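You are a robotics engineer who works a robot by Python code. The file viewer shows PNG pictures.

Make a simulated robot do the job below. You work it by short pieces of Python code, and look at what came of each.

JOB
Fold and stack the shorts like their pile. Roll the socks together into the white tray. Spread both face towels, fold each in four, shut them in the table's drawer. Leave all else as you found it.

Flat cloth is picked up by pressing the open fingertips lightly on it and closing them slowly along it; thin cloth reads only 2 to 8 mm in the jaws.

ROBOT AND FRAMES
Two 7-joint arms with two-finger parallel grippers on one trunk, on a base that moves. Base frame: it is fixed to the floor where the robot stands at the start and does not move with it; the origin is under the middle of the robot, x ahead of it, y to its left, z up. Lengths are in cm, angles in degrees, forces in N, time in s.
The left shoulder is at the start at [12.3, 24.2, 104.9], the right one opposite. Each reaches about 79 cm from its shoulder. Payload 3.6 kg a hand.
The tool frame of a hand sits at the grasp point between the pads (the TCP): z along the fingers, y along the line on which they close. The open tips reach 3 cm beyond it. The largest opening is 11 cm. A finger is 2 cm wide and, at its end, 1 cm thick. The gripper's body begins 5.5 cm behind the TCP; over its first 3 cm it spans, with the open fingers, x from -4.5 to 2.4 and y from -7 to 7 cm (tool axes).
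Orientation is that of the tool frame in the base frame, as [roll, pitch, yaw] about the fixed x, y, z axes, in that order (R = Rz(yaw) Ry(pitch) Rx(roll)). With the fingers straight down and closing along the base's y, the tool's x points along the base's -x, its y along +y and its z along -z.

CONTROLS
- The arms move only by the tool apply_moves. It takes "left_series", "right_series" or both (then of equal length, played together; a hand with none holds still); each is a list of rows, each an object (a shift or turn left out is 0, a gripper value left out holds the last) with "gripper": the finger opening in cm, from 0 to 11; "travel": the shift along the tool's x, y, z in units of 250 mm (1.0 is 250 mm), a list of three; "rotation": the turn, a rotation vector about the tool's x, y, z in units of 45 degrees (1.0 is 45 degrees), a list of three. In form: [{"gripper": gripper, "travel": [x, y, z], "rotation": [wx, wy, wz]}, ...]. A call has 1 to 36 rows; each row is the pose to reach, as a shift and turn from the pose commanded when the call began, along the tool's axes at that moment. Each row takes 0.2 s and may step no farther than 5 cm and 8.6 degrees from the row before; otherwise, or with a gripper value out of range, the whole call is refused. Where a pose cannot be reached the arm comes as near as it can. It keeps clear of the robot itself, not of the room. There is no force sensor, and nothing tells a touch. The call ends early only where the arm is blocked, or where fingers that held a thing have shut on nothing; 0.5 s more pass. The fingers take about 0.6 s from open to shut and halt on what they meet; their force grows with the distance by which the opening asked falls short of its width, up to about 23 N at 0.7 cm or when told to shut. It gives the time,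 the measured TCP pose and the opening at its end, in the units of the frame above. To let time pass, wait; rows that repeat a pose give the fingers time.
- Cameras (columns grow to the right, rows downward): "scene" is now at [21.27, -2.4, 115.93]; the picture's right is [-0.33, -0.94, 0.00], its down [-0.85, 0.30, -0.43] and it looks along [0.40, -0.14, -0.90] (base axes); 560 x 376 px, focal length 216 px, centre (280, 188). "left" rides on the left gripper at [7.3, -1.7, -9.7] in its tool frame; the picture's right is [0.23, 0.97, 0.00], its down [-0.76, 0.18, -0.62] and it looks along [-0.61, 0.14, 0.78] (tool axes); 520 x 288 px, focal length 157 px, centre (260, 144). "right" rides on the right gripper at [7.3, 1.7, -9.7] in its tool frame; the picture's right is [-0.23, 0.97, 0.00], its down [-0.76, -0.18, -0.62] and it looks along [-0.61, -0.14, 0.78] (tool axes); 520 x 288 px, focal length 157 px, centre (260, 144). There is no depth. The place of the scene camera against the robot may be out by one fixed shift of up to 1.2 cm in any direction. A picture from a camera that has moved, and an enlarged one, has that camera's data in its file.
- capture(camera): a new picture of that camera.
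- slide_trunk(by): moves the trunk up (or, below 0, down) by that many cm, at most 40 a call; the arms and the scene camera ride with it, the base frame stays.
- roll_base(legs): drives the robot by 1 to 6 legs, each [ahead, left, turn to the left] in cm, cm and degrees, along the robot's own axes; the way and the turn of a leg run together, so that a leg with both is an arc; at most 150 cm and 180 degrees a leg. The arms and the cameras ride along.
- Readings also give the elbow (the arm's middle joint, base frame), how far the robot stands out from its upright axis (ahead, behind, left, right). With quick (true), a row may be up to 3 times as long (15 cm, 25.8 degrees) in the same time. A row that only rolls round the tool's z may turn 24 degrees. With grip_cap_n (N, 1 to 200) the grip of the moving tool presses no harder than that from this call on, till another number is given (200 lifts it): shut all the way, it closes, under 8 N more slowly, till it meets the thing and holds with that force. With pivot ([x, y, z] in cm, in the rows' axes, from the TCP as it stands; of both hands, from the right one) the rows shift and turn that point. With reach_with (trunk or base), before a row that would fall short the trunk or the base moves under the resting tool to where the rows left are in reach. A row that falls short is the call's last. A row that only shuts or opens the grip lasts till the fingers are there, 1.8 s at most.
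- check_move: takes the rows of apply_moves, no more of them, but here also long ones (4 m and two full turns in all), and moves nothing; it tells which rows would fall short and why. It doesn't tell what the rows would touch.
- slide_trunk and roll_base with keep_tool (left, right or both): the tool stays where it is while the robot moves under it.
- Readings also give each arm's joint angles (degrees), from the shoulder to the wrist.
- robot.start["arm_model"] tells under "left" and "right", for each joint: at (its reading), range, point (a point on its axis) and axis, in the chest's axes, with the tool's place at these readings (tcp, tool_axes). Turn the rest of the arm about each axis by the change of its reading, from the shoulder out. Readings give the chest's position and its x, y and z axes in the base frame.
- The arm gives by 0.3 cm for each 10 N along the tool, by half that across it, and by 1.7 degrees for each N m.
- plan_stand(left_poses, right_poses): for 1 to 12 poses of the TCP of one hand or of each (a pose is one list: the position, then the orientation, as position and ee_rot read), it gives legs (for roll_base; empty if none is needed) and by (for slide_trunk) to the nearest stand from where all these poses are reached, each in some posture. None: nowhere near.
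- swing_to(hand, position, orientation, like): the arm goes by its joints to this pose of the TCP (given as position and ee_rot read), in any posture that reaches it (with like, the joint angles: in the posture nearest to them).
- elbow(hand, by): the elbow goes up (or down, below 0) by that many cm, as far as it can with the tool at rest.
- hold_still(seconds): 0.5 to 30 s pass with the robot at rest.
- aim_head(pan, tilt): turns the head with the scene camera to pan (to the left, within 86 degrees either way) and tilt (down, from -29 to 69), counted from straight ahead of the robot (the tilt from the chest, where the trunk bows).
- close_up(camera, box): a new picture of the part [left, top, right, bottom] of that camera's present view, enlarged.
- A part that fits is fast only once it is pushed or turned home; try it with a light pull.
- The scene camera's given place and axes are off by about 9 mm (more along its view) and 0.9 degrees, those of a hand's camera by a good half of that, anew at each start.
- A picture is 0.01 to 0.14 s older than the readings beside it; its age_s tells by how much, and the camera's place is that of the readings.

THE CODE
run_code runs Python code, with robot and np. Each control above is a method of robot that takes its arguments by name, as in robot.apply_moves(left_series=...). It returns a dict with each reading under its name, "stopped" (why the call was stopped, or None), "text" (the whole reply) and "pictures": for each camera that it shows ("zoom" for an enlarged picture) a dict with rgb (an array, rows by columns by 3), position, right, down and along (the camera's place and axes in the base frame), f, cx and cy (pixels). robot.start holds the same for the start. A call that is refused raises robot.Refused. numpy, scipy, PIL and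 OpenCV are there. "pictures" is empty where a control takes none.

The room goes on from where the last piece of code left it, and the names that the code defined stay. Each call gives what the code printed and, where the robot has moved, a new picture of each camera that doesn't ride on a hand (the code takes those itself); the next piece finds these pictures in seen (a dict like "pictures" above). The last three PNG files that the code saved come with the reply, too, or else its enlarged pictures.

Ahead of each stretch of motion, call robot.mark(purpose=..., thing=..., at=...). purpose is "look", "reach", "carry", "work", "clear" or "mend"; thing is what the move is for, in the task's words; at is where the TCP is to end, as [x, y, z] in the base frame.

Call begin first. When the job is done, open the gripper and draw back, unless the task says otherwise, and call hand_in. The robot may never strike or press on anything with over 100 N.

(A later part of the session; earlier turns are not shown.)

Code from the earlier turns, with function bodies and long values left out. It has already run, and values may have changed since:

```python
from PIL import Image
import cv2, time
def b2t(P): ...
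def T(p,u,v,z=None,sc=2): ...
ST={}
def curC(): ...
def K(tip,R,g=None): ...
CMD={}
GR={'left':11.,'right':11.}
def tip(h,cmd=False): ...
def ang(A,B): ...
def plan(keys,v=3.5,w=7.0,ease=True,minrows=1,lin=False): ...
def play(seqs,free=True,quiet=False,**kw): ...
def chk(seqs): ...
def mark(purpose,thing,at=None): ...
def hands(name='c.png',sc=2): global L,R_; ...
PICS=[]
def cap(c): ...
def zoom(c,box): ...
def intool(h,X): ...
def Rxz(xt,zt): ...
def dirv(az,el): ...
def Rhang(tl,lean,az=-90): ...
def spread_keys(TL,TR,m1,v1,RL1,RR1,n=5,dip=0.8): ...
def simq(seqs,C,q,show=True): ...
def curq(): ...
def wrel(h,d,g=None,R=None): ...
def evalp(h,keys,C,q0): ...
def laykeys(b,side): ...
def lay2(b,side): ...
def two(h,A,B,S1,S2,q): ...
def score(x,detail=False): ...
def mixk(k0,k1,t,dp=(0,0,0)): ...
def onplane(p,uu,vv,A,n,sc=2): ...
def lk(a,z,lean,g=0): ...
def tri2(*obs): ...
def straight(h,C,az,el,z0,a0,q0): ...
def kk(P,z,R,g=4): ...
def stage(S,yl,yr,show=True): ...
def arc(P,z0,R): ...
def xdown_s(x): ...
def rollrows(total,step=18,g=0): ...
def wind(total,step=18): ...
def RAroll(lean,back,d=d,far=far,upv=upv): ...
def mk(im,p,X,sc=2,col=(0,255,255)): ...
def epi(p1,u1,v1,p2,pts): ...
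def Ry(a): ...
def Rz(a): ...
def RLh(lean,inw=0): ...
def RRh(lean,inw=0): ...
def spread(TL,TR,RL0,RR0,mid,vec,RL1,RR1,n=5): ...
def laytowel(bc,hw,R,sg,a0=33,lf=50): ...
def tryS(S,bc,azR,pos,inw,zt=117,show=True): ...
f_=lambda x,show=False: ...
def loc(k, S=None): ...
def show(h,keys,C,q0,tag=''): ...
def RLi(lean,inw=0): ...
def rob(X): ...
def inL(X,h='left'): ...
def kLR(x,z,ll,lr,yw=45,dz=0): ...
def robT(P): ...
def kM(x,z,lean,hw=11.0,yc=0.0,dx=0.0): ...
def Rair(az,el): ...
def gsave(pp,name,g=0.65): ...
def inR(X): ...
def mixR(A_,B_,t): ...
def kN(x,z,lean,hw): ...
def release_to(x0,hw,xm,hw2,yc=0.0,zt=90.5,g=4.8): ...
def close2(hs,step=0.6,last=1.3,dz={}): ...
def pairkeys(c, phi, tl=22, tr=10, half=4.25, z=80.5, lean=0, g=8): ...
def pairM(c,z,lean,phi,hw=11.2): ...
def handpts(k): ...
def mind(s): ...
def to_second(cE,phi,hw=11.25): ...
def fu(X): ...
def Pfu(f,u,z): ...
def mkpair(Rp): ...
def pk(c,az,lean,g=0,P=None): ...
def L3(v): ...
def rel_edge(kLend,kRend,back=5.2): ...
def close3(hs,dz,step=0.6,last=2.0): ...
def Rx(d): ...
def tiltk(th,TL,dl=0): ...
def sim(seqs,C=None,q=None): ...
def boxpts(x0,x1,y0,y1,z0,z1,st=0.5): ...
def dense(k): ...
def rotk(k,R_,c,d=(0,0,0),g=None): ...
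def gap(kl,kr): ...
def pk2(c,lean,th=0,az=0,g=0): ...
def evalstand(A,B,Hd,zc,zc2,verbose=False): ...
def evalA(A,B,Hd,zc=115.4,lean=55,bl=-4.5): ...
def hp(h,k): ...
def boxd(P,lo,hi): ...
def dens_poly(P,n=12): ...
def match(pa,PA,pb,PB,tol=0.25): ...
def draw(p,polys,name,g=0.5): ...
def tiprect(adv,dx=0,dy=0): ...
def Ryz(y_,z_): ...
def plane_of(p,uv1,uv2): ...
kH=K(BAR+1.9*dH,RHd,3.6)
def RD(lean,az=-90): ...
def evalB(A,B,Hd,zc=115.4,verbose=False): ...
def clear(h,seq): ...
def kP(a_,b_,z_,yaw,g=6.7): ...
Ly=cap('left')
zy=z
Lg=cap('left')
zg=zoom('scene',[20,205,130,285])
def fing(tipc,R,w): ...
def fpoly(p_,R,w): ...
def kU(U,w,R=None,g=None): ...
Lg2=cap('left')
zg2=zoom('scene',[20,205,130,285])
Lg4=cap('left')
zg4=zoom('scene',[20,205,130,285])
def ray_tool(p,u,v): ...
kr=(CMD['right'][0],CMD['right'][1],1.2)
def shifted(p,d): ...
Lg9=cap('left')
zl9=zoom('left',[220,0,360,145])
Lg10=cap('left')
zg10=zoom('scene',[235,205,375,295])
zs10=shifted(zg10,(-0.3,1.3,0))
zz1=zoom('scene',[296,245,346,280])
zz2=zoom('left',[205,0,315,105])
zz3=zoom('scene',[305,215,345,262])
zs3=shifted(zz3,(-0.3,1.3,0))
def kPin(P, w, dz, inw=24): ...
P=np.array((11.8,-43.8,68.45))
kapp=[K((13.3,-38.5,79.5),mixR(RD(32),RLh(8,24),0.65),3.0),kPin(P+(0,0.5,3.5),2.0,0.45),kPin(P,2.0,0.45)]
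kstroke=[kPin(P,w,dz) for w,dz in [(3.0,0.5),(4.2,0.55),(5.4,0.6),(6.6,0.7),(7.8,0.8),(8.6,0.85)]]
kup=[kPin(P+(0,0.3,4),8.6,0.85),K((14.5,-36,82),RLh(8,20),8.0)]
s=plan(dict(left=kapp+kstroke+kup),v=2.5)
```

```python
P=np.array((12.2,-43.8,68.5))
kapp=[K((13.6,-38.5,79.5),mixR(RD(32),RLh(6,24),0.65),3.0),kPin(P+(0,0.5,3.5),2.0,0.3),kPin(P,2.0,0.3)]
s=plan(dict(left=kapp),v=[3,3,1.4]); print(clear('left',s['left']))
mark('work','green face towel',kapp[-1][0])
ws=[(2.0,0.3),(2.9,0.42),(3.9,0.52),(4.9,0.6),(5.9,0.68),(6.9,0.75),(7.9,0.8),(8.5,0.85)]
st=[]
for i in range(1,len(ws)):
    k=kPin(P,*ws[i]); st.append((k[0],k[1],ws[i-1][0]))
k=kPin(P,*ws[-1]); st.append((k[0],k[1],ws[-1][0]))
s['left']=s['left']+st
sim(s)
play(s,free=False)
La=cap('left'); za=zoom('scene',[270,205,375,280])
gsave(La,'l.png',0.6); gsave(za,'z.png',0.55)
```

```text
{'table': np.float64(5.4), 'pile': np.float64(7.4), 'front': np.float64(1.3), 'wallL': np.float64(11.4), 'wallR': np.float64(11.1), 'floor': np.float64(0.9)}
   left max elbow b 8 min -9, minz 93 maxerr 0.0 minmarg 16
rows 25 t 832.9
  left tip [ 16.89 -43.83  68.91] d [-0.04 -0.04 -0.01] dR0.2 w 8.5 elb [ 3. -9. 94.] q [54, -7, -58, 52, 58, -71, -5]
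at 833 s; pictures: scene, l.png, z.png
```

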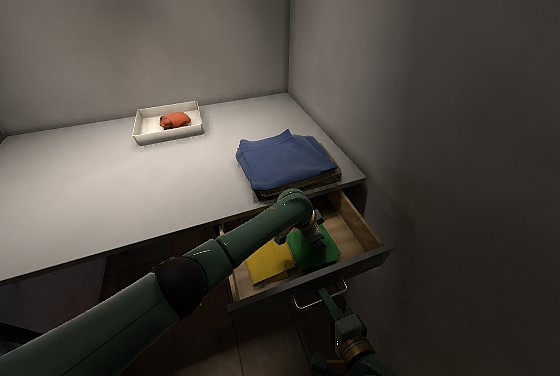

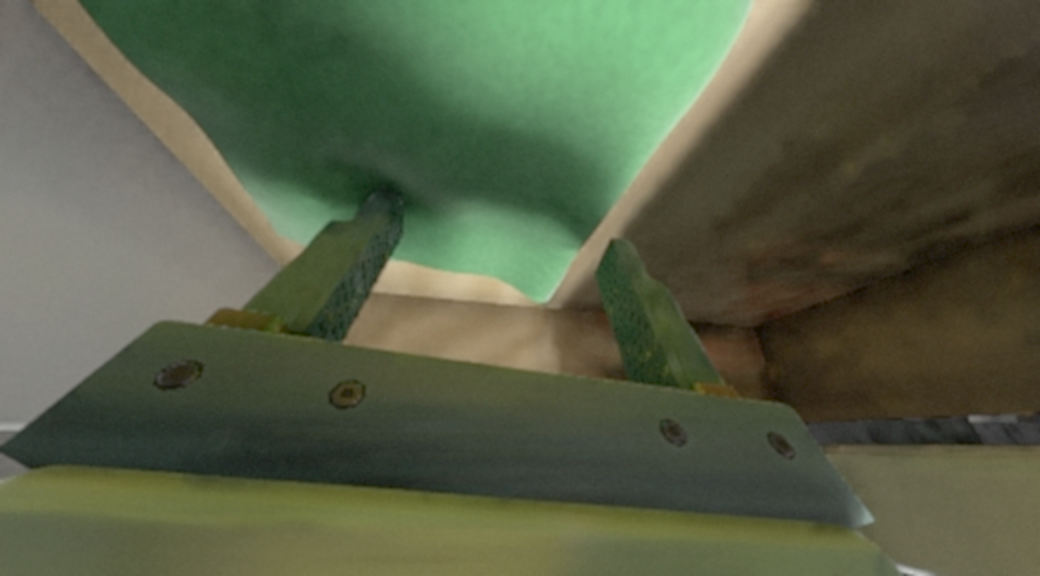

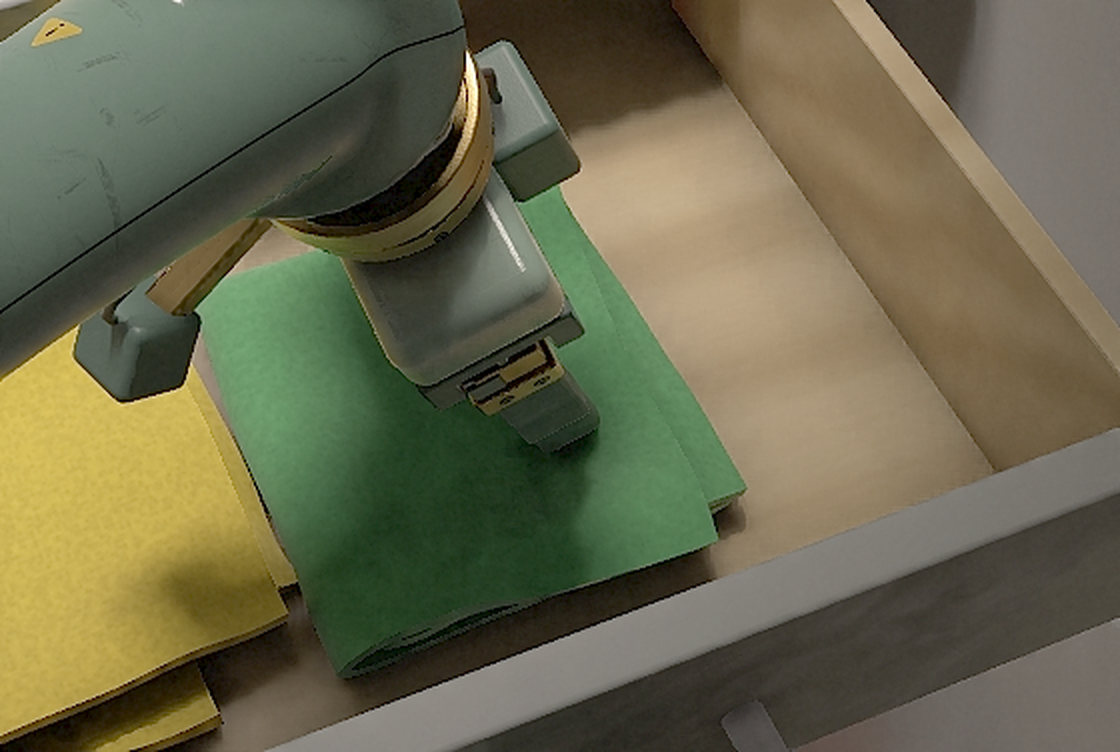

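```python
kup=[kPin(P+(0,0.3,4),8.5,0.85),K((15.0,-34,83),RLh(8,18),8.5)]
mark('clear','green face towel',kup[-1][0])
s=plan(dict(left=kup),v=[2,3]); sim(s); print(clear('left',s['left']))
play(s)
Lb=cap('left'); zb=zoom('scene',[235,205,375,295])
gsave(Lb,'l.png',0.6); gsave(zb,'z.png',0.55)
```

```text
left max elbow b -0 min -9, minz 94 maxerr 0.0 minmarg 16
{'table': np.float64(2.2), 'pile': np.float64(4.7), 'front': np.float64(4.7), 'wallL': np.float64(12.4), 'wallR': np.float64(11.1), 'floor': np.float64(1.6)}
rows 9 t 835.3
  left tip [ 14.95 -34.03  82.94] d [-0.05 -0.04 -0.06] dR0.4 w 8.5 elb [ 7. -0. 94.] q [54, 10, -54, 98, 78, -117, 29]
at 835 s; pictures: scene, l.png, z.png
```

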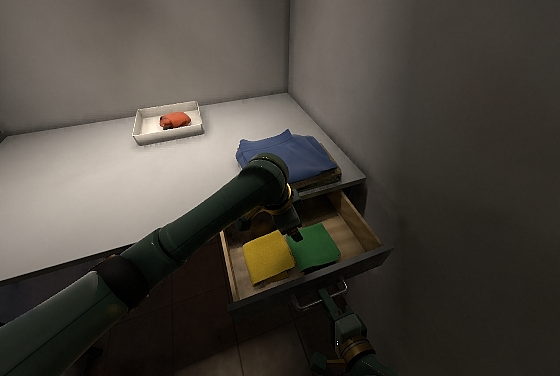

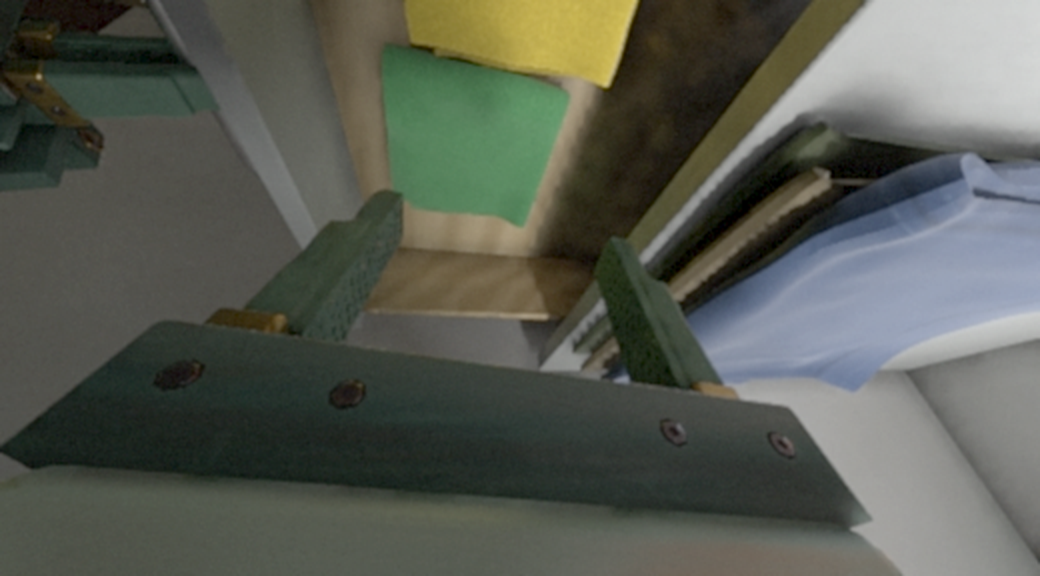

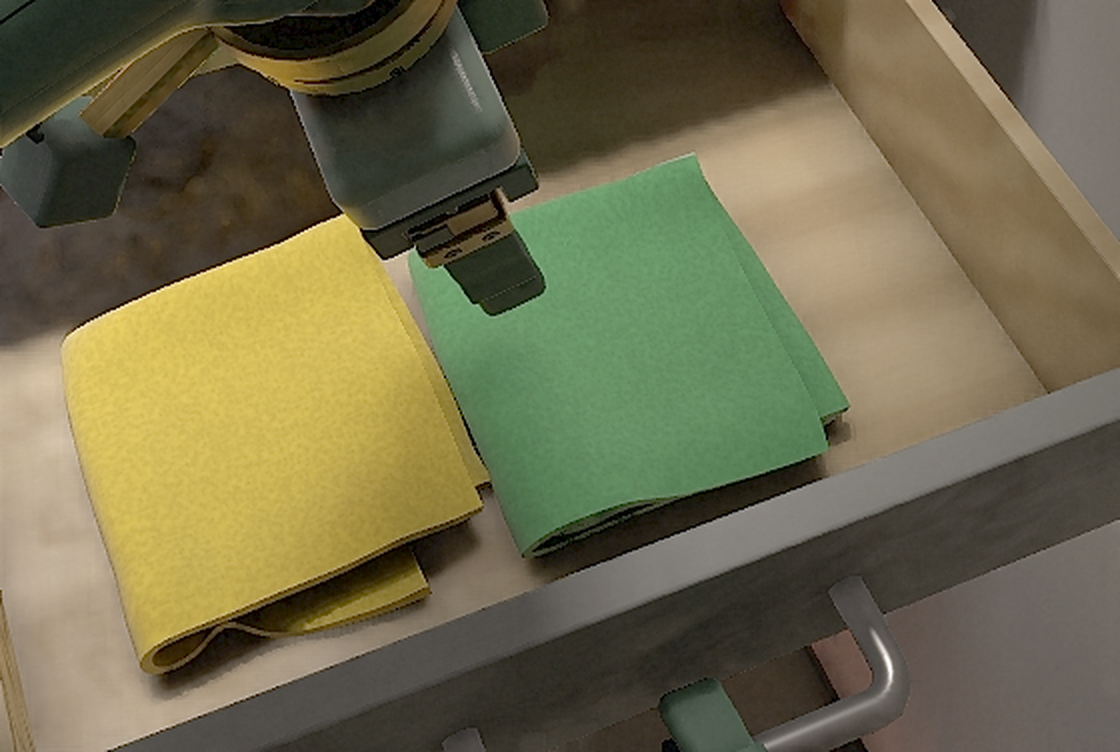

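```python
zsb=shifted(zb,(-0.3,1.3,0))
print('far hem',tri2((Lb,522,225),(zsb,694,154)),tri2((Lb,522,225),(La,546,302)),tri2((La,546,302),(zsb,694,154)))
print('Y far hem',tri2((Lb,609,86),(zs10,354,211)))
G=[T(zsb,u,v,zz)[:2] for u,v,zz in [(526,556,68.4),(826,452,68.6),(848,408,68.3),(694,154,70),(412,255,69.3)]]
Y=[T(zsb,u,v,zz)[:2] for u,v,zz in [(148,670,68.4),(430,594,67.4),(482,510,69),(490,484,68.6),(354,211,69),(63,342,69)]]
def area(P): P=np.array(P); return abs(np.dot(P[:,0],np.roll(P[:,1],1))-np.dot(P[:,1],np.roll(P[:,0],1)))/2
print(np.array(G).round(1),area(G)); print(np.array(Y).round(1),area(Y))
```

```text
far hem (array([ 19.65, -46.29,  70.54]), array([0.45, 0.45])) (array([ 19.08, -45.41,  70.99]), array([0.03, 0.03])) (array([ 19.67, -46.44,  70.67]), array([0.33, 0.33]))
Y far hem (array([ 21.68, -32.23,  71.5 ]), array([0.03, 0.03]))
[[  7.9 -33.9]
 [  7.6 -45.9]
 [  9.  -47.7]
 [ 20.4 -46.8]
 [ 20.3 -34.2]] 166.36053343406502
[[  8.7 -20.1]
 [  8.2 -30.3]
 [  9.7 -32.9]
 [ 10.7 -33.6]
 [ 23.3 -32.8]
 [ 21.5 -20.2]] 181.14574915758908
at 835 s; pictures: none, as the robot has not moved
```

```python
for d in [(-0.3,1.3,0),(-0.6,1.1,0),(0,1.3,0),(-0.6,1.5,0)]:
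    zq=shifted(zy,d); zq2=shifted(zb,d)
    print(d,'Yhem',tri2((Ly,565,268),(zq,554,247)),'Yfoldfar',tri2((Ly,584,127),(zq2,66,336)),'Ynearhem',tri2((Ly,434,255),(zq,668,512)))
print('hand-hand',tri2((Ly,565,268),(Lb,609,86)))
# drawer floor corner as a check
print('floor corner',tri2((Lg10,581,206),(Lg9,581,263)), 'wall top corner', tri2((Lg10,628,235),(Lg9,657,301)))
zb2=zoom('scene',[240,222,300,262]); gsave(zb2,'z.png',0.5)
```

```text
(-0.3, 1.3, 0) Yhem (array([ 22.36, -32.44,  70.24]), array([0.08, 0.08])) Yfoldfar (array([ 21.31, -20.2 ,  69.46]), array([0.14, 0.14])) Ynearhem (array([  9.76, -32.78,  68.93]), array([0.15, 0.15]))
(-0.6, 1.1, 0) Yhem (array([ 22.5 , -32.8 ,  69.65]), array([0.01, 0.01])) Yfoldfar (array([ 21.61, -20.4 ,  68.45]), array([0.15, 0.15])) Ynearhem (array([  9.67, -33.1 ,  68.43]), array([0.13, 0.13]))
(0, 1.3, 0) Yhem (array([ 22.36, -32.32,  70.53]), array([0.19, 0.19])) Yfoldfar (array([ 21.16, -20.14,  70.14]), array([0.22, 0.22])) Ynearhem (array([  9.86, -32.64,  69.26]), array([0.24, 0.24]))
(-0.6, 1.5, 0) Yhem (array([ 22.22, -32.31,  70.24]), array([0.07, 0.07])) Yfoldfar (array([ 21.32, -20.13,  69.13]), array([0.01, 0.01])) Ynearhem (array([  9.65, -32.74,  68.75]), array([0.01, 0.01]))
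hand-hand (array([ 22.66, -33.13,  69.17]), array([0.01, 0.01]))
floor corner (array([  3.82, -55.33,  67.02]), array([0.24, 0.24])) wall top corner (array([  3.99, -56.31,  74.9 ]), array([0.22, 0.22]))
at 835 s; pictures: z.png
```

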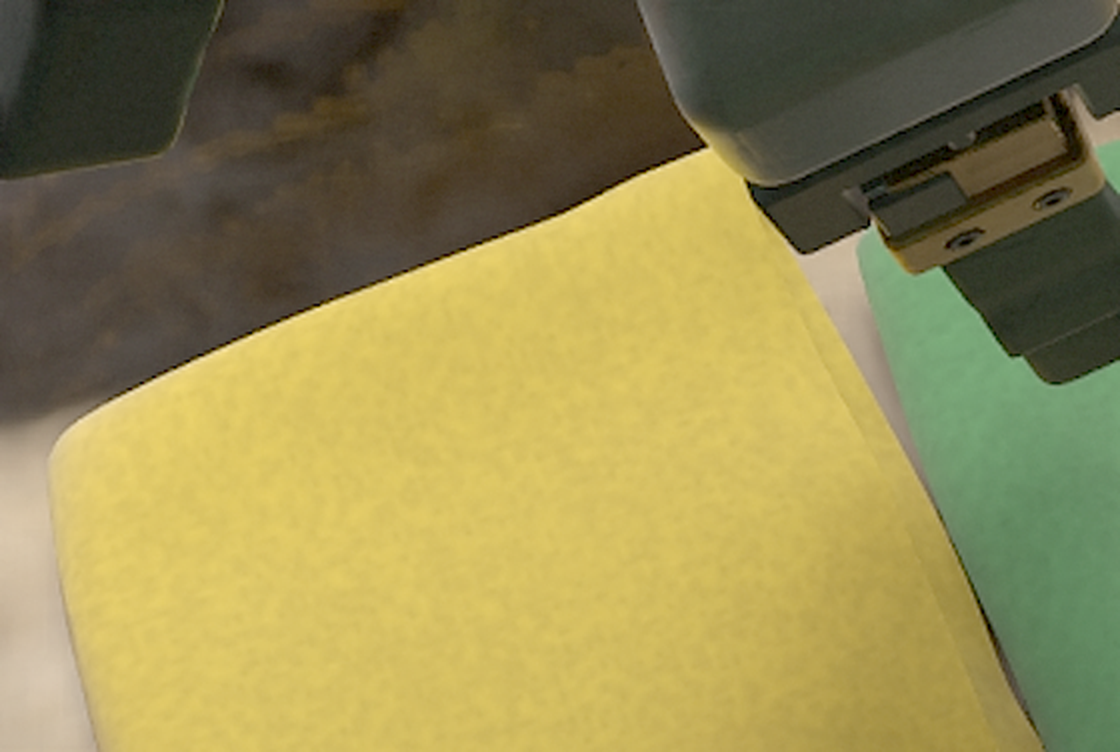

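```python
print(kH[0]+3*kH[1][:,2], tip('right'), tip('right',True), GR)
tH=kH[0]+3*kH[1][:,2]; t0=np.array(tip('right',True)); Rr_=CMD['right'][1]
print(ang(Rr_,kH[1]))
def onway(f): return K(t0+(tH-t0)*f,Rr_,0.0)
kr_=[onway(0.25),onway(0.9),onway(1.0)]
kl_=[K((16.5,-24,88),RD(12,-8),8.5),K((21,-4,93),RD(25,-12),8.5),None]
s=plan(dict(left=kl_,right=kr_),v=[3,3.2,0.9]); print(len(s['left'])); sim(s); chk(s)
print(clear('left',s['left']))
print([round(float(gap(a_,(b_[0],b_[1],1.2))),1) for a_,b_ in zip(s['left'],s['right'])])
q=show('right',kr_,curC(),np.array(ST['right_joint angles'],float))
q=show('left',kl_[:2],curC(),np.array(ST['left_joint angles'],float))
```

```text
[ 24.61 -36.9   70.65] [  0.41 -37.09  70.62] [  0.46 -37.09  70.61] {'left': 8.5, 'right': 0.0}
0.6082761779114999
15
   left max elbow b 24 min -0, minz 94 maxerr 0.0 minmarg 9
   right max elbow b -34 min -35, minz 85 maxerr 0.0 minmarg 7
every row is in reach
{'table': np.float64(6.1), 'pile': np.float64(6.2), 'front': np.float64(7.1), 'wallL': np.float64(12.1), 'wallR': np.float64(23.1), 'floor': np.float64(15.3)}
[13.1, 13.9, 14.1, 15.0, 16.5, 18.7, 21.7, 25.0, 28.2, 30.6, 31.8, 31.8, 31.7, 31.6, 31.6]
    right 0 err0.0 marg19 elb [-42. -34.  86.] b[-35,-34] [-15.  -4. -15. 104.  23. -14.  61.]
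    right 1 err0.0 marg8 elb [-26. -34.  85.] b[-34,-34] [ 12. -15. -10.  77.  20. -16.  61.]
    right 2 err0.0 marg7 elb [-24. -34.  86.] b[-34,-34] [ 16. -16.  -9.  71.  19. -14.  61.]
    left 0 err0.0 marg20 elb [ 12.   4. 100.] b[1,4] [  67.   21.  -62.  108.  108. -144.   49.]
    left 1 err0.0 marg9 elb [  5.  23. 101.] b[7,23] [  46.   56.  -31.  135.  100. -132.   19.]
at 835 s; pictures: scene
```

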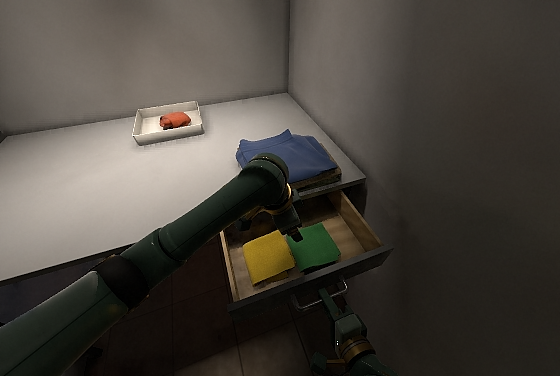

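```python
kr_=[onway(0.25),onway(0.9),K(tH+(0.4,0,0),Rr_,0.0)]
kl_=[K((16.5,-25,87.5),RD(16,-12),8.5),K((24,-7,92),RD(26,-30),8.5),None]
s=plan(dict(left=kl_,right=kr_),v=[2.8,3.0,0.9]); print(len(s['left'])); sim(s); chk(s); print(clear('left',s['left']))
mark('work','drawer',kr_[-1][0])
play(s,free=False)
Rs=cap('right'); gsave(Rs,'r.png',0.55)
zs_=zoom('scene',[205,150,385,270]); gsave(zs_,'z.png',0.55)
```

```text
15
   left max elbow b 21 min -0, minz 94 maxerr 0.0 minmarg 18
   right max elbow b -33 min -35, minz 85 maxerr 0.0 minmarg 7
every row is in reach
{'table': np.float64(6.2), 'pile': np.float64(6.2), 'front': np.float64(7.1), 'wallL': np.float64(11.3), 'wallR': np.float64(23.1), 'floor': np.float64(15.3)}
rows 15 t 839.2
  left tip [23.86 -7.04 92.08] d [-0.13 -0.04  0.08] dR0.3 w 8.5 elb [ 5. 22. 99.] q [44, 51, -28, 126, 94, -121, -11]
  right tip [ 24.48 -37.09  70.66] d [-0.54 -0.16  0.02] dR0.5 w 1.19 elb [-24. -38.  85.] q [19, -8, -22, 72, -14, -15, 108]
at 839 s; pictures: scene, r.png, z.png
```

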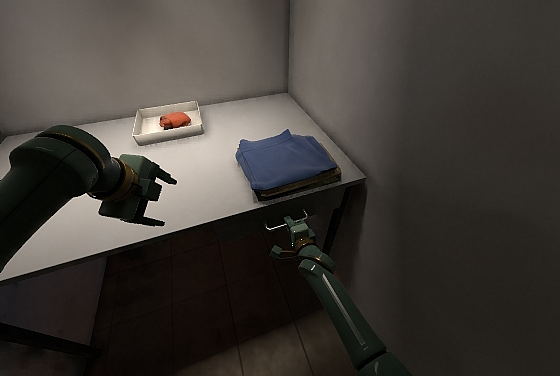

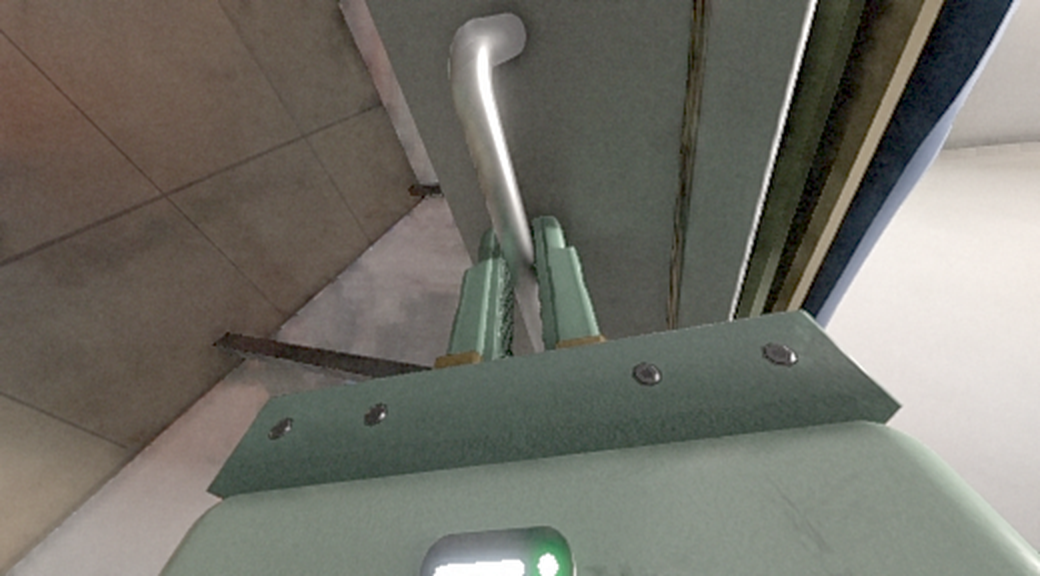

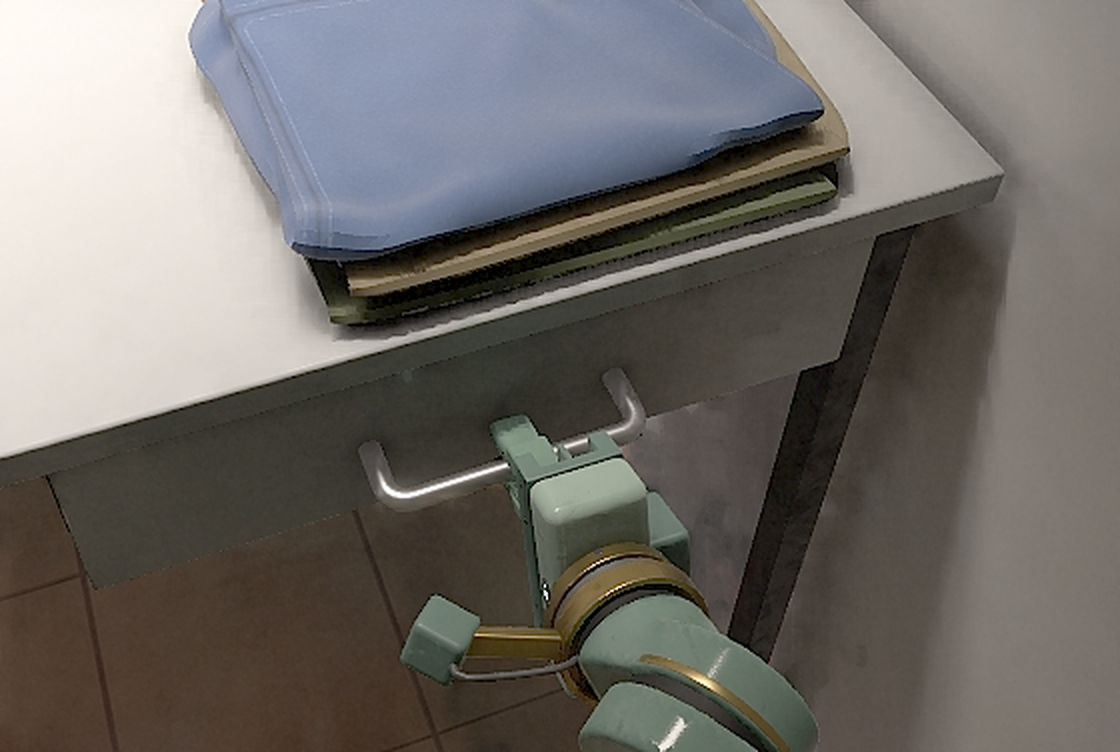

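```python
c=[(i,p['t'],np.linalg.norm(np.array(p['position'])-np.array(Rs['position']))) for i,p in enumerate(PICS) if p.get('cam')=='right' and p['t']<838 and np.asarray(p['rgb']).shape[1]==520]
c=sorted(c,key=lambda x:x[2])[:4]; print(c)
old=PICS[c[0][0]]
im=np.vstack([(255*(np.asarray(p['rgb'])/255.)**0.55).astype(np.uint8) for p in (old,Rs)])
Image.fromarray(cv2.resize(im,None,fx=2,fy=2,interpolation=cv2.INTER_CUBIC)).save('cmp.png')
```

```text
[(323, 749.0, np.float64(8.111941008077796)), (197, 412.7, np.float64(14.524624568693211)), (193, 410.3, np.float64(14.95946976469045)), (308, 652.0, np.float64(16.230003040237143))]
at 839 s; pictures: cmp.png
```

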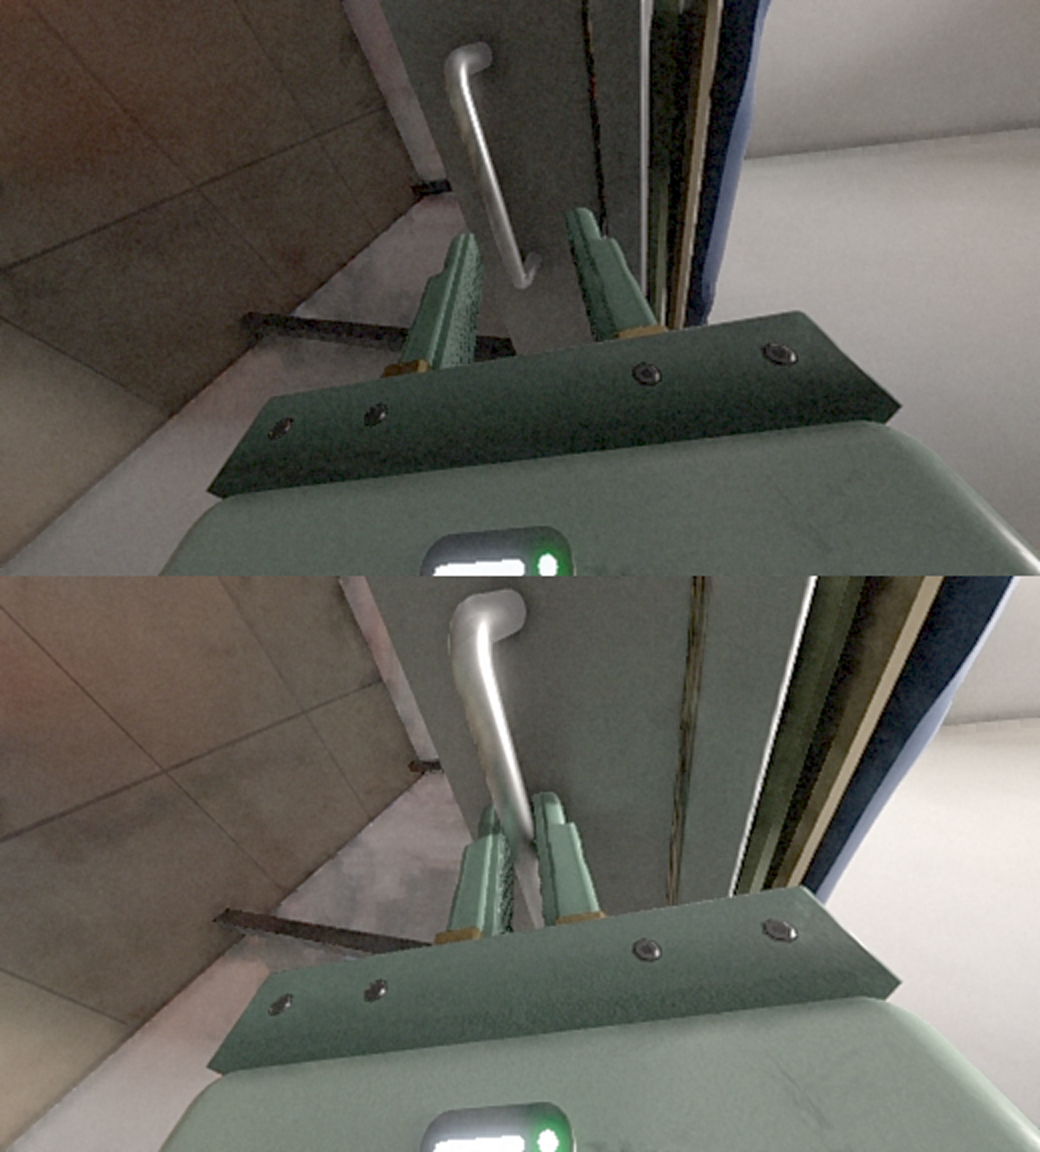

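```python
tm=np.array(tip('right')); zf=Rr_[:,2]
dcam=b2t(np.array(old['position']))-b2t(np.array(Rs['position'])); print(dcam.round(2))
ks=[K(tm+(0.15,0.05,0),Rr_,2.6),K(tm-zf*0.6,Rr_,3.6),K(tm-zf*4,Rr_,3.8),K(tm+dcam,Rr_,5.5)]
mark('clear','drawer',ks[-1][0])
rows=[ks[0],K(tm+(0.1,0.05,0),Rr_,3.4),ks[1]]
s0=[(k[0],k[1],k[2]) for k in rows]
keepC,keepG=CMD['right'],GR['right']; CMD['right']=(ks[1][0],ks[1][1]); GR['right']=3.6
s1=plan(dict(right=ks[2:]),v=2.5)['right']; CMD['right']=keepC; GR['right']=keepG
s={'right':s0+s1}; print(len(s['right'])); sim(s); chk(s)
play(s)
Rs2=cap('right')
im=np.vstack([(255*(np.asarray(p['rgb'])/255.)**0.55).astype(np.uint8) for p in (old,Rs2)])
Image.fromarray(cv2.resize(im,None,fx=2,fy=2,interpolation=cv2.INTER_CUBIC)).save('cmp.png')
print((b2t(np.array(old['position']))-b2t(np.array(Rs2['position']))).round(2))
```

```text
[-6.83  0.44  4.35]
8
   right max elbow b -39 min -39, minz 84 maxerr 0.0 minmarg 16
every row is in reach
rows 8 t 841.2
  right tip [ 17.61 -36.71  75.11] d [-0.03 -0.07  0.11] dR0.3 w 5.47 elb [-32. -39.  84.] q [6, -1, -26, 97, -6, -28, 109]
[ 0.11  0.18 -0.17]
at 841 s; pictures: scene, cmp.png
```

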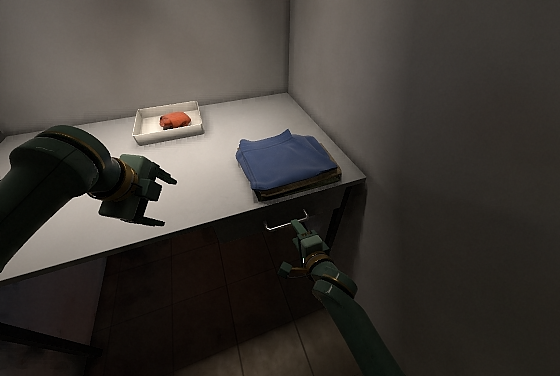

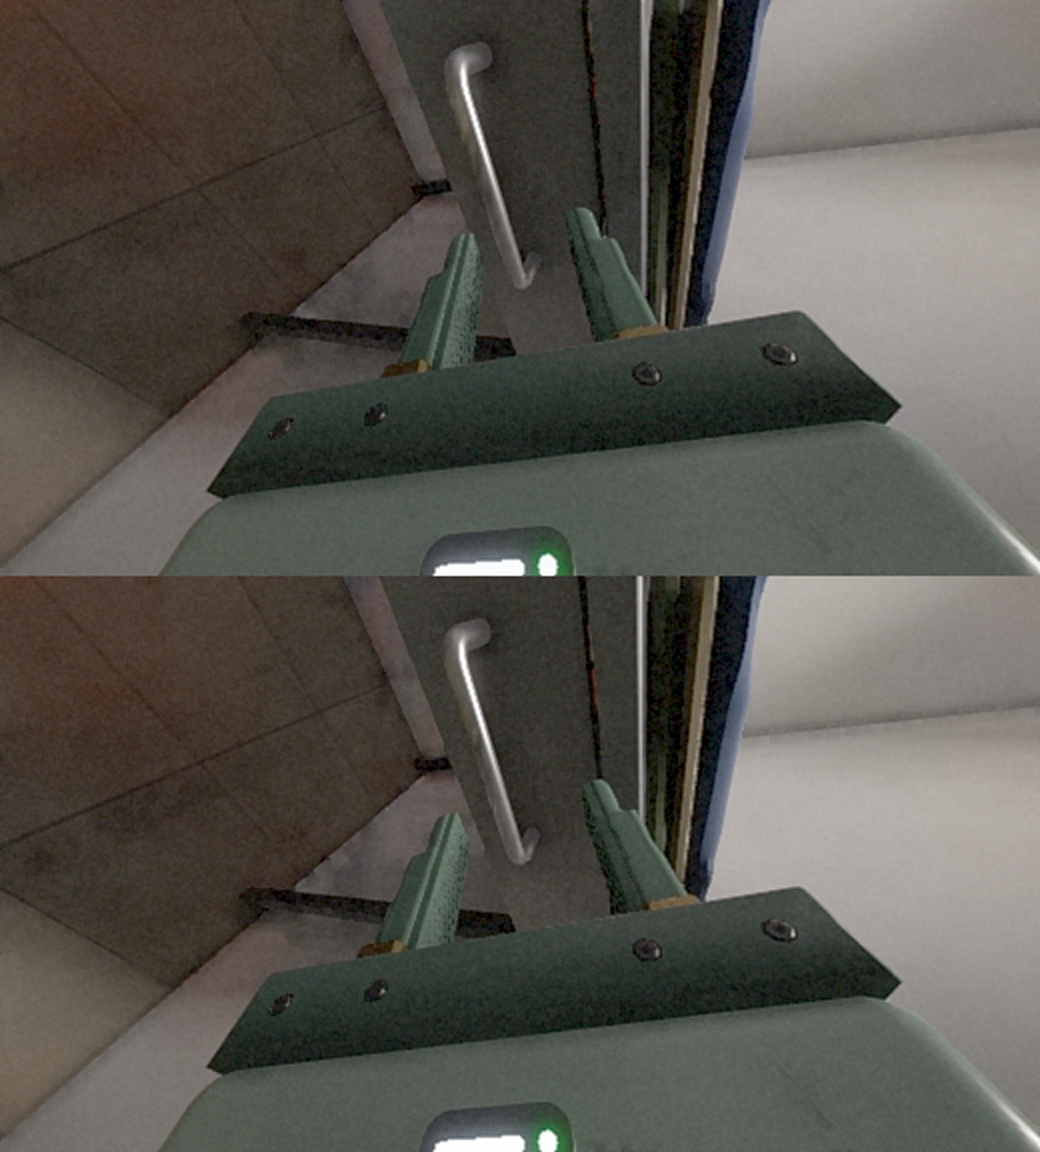

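```python
k=K((7,-37.5,80),Rr_,8.5)
s=plan(dict(right=[k]),v=3); sim(s); chk(s)
mark('clear','drawer',k[0])
play(s)
zt=zoom('scene',[122,92,212,152]); gsave(zt,'t.png',0.9)
zp=zoom('scene',[220,115,370,250]); gsave(zp,'p.png',0.65)
hands('c.png')
```

```text
right max elbow b -39 min -40, minz 84 maxerr 0.0 minmarg 21
every row is in reach
rows 6 t 842.9
  right tip [  6.9  -37.5   79.94] d [-0.1   0.   -0.06] dR0.1 w 8.47 elb [-43. -40.  85.] q [-12, 8, -25, 124, -4, -36, 109]
at 843 s; pictures: scene, t.png, p.png, c.png
```

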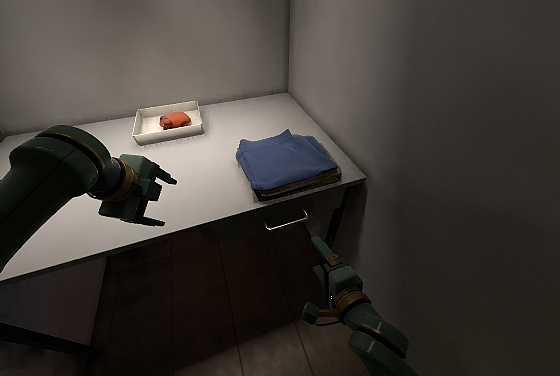

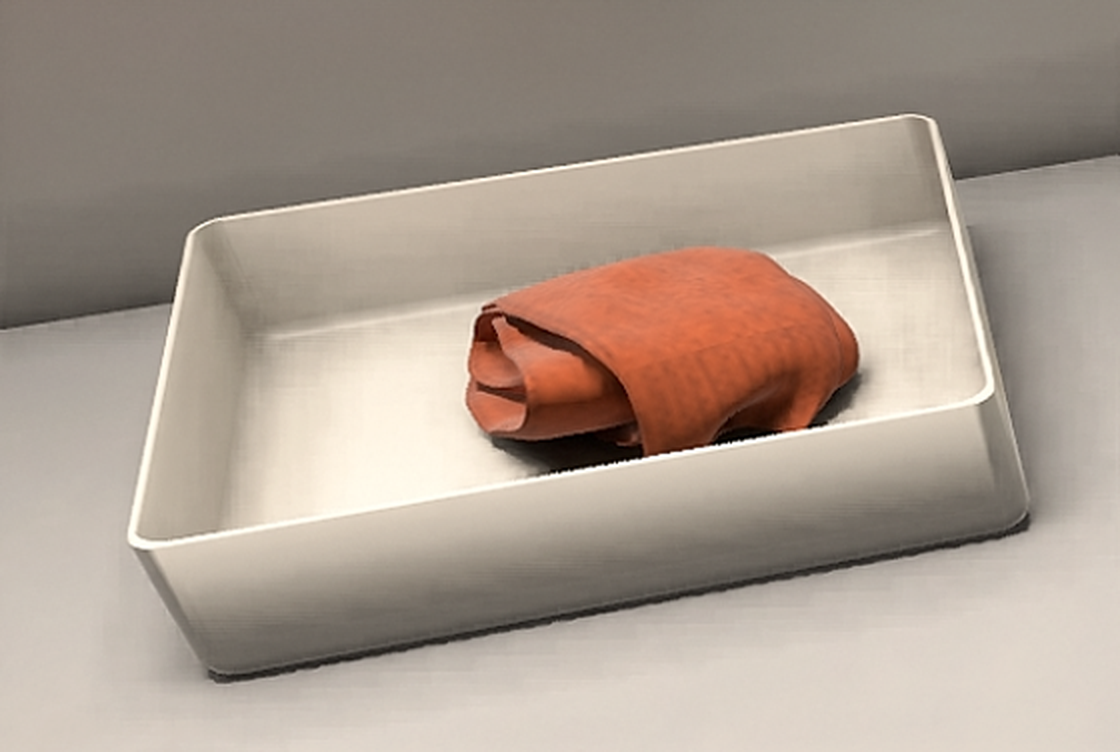

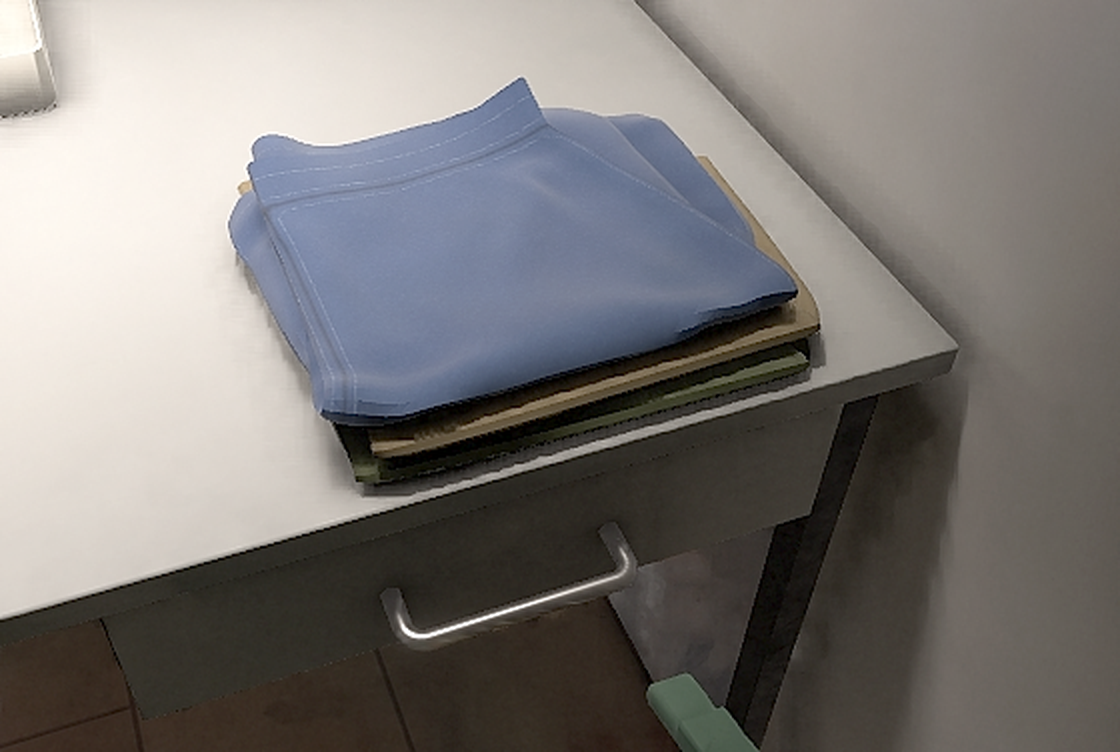

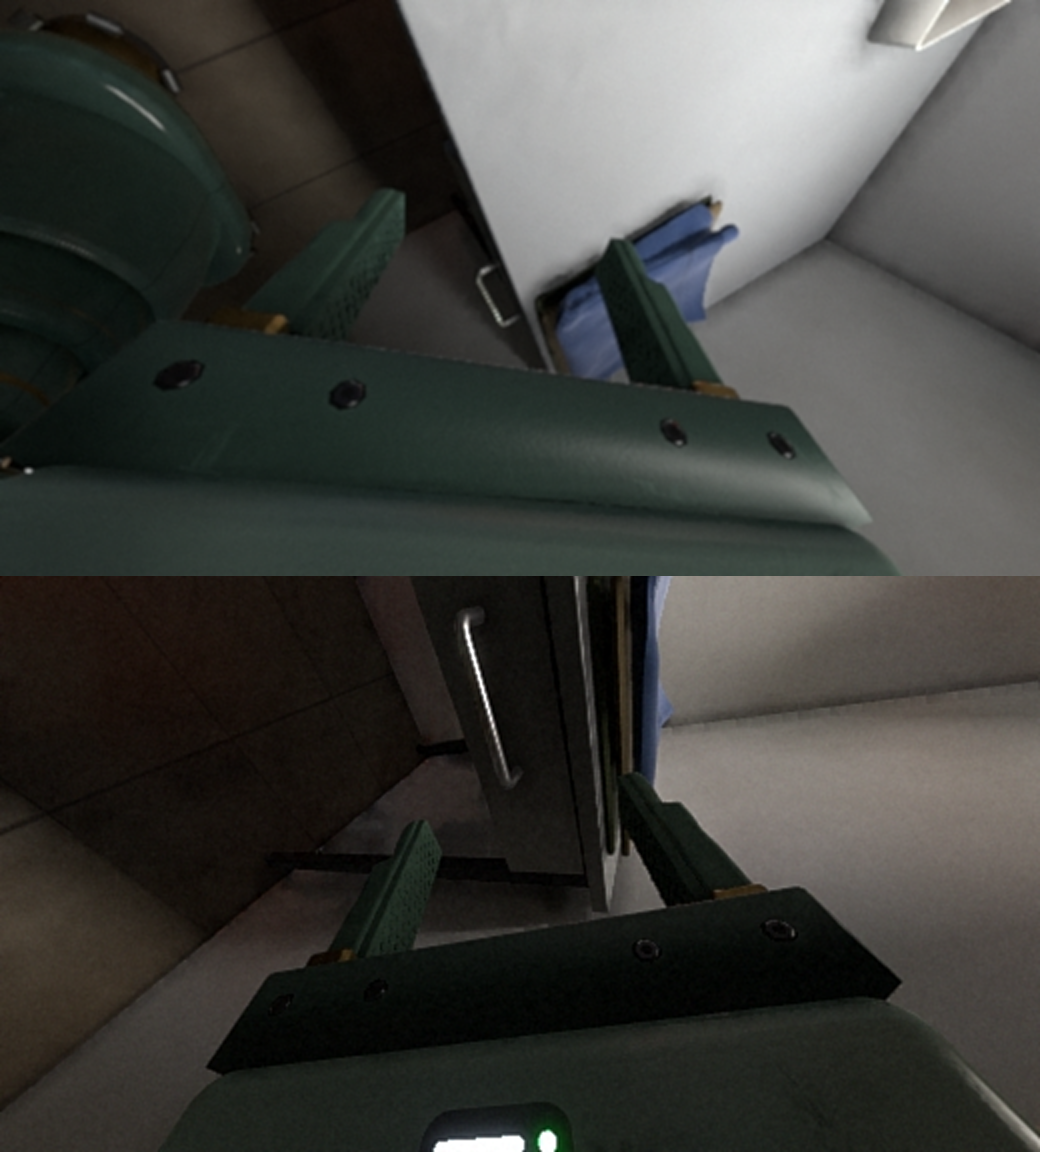

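Request:
hand_in()

```text
Handed in.
```

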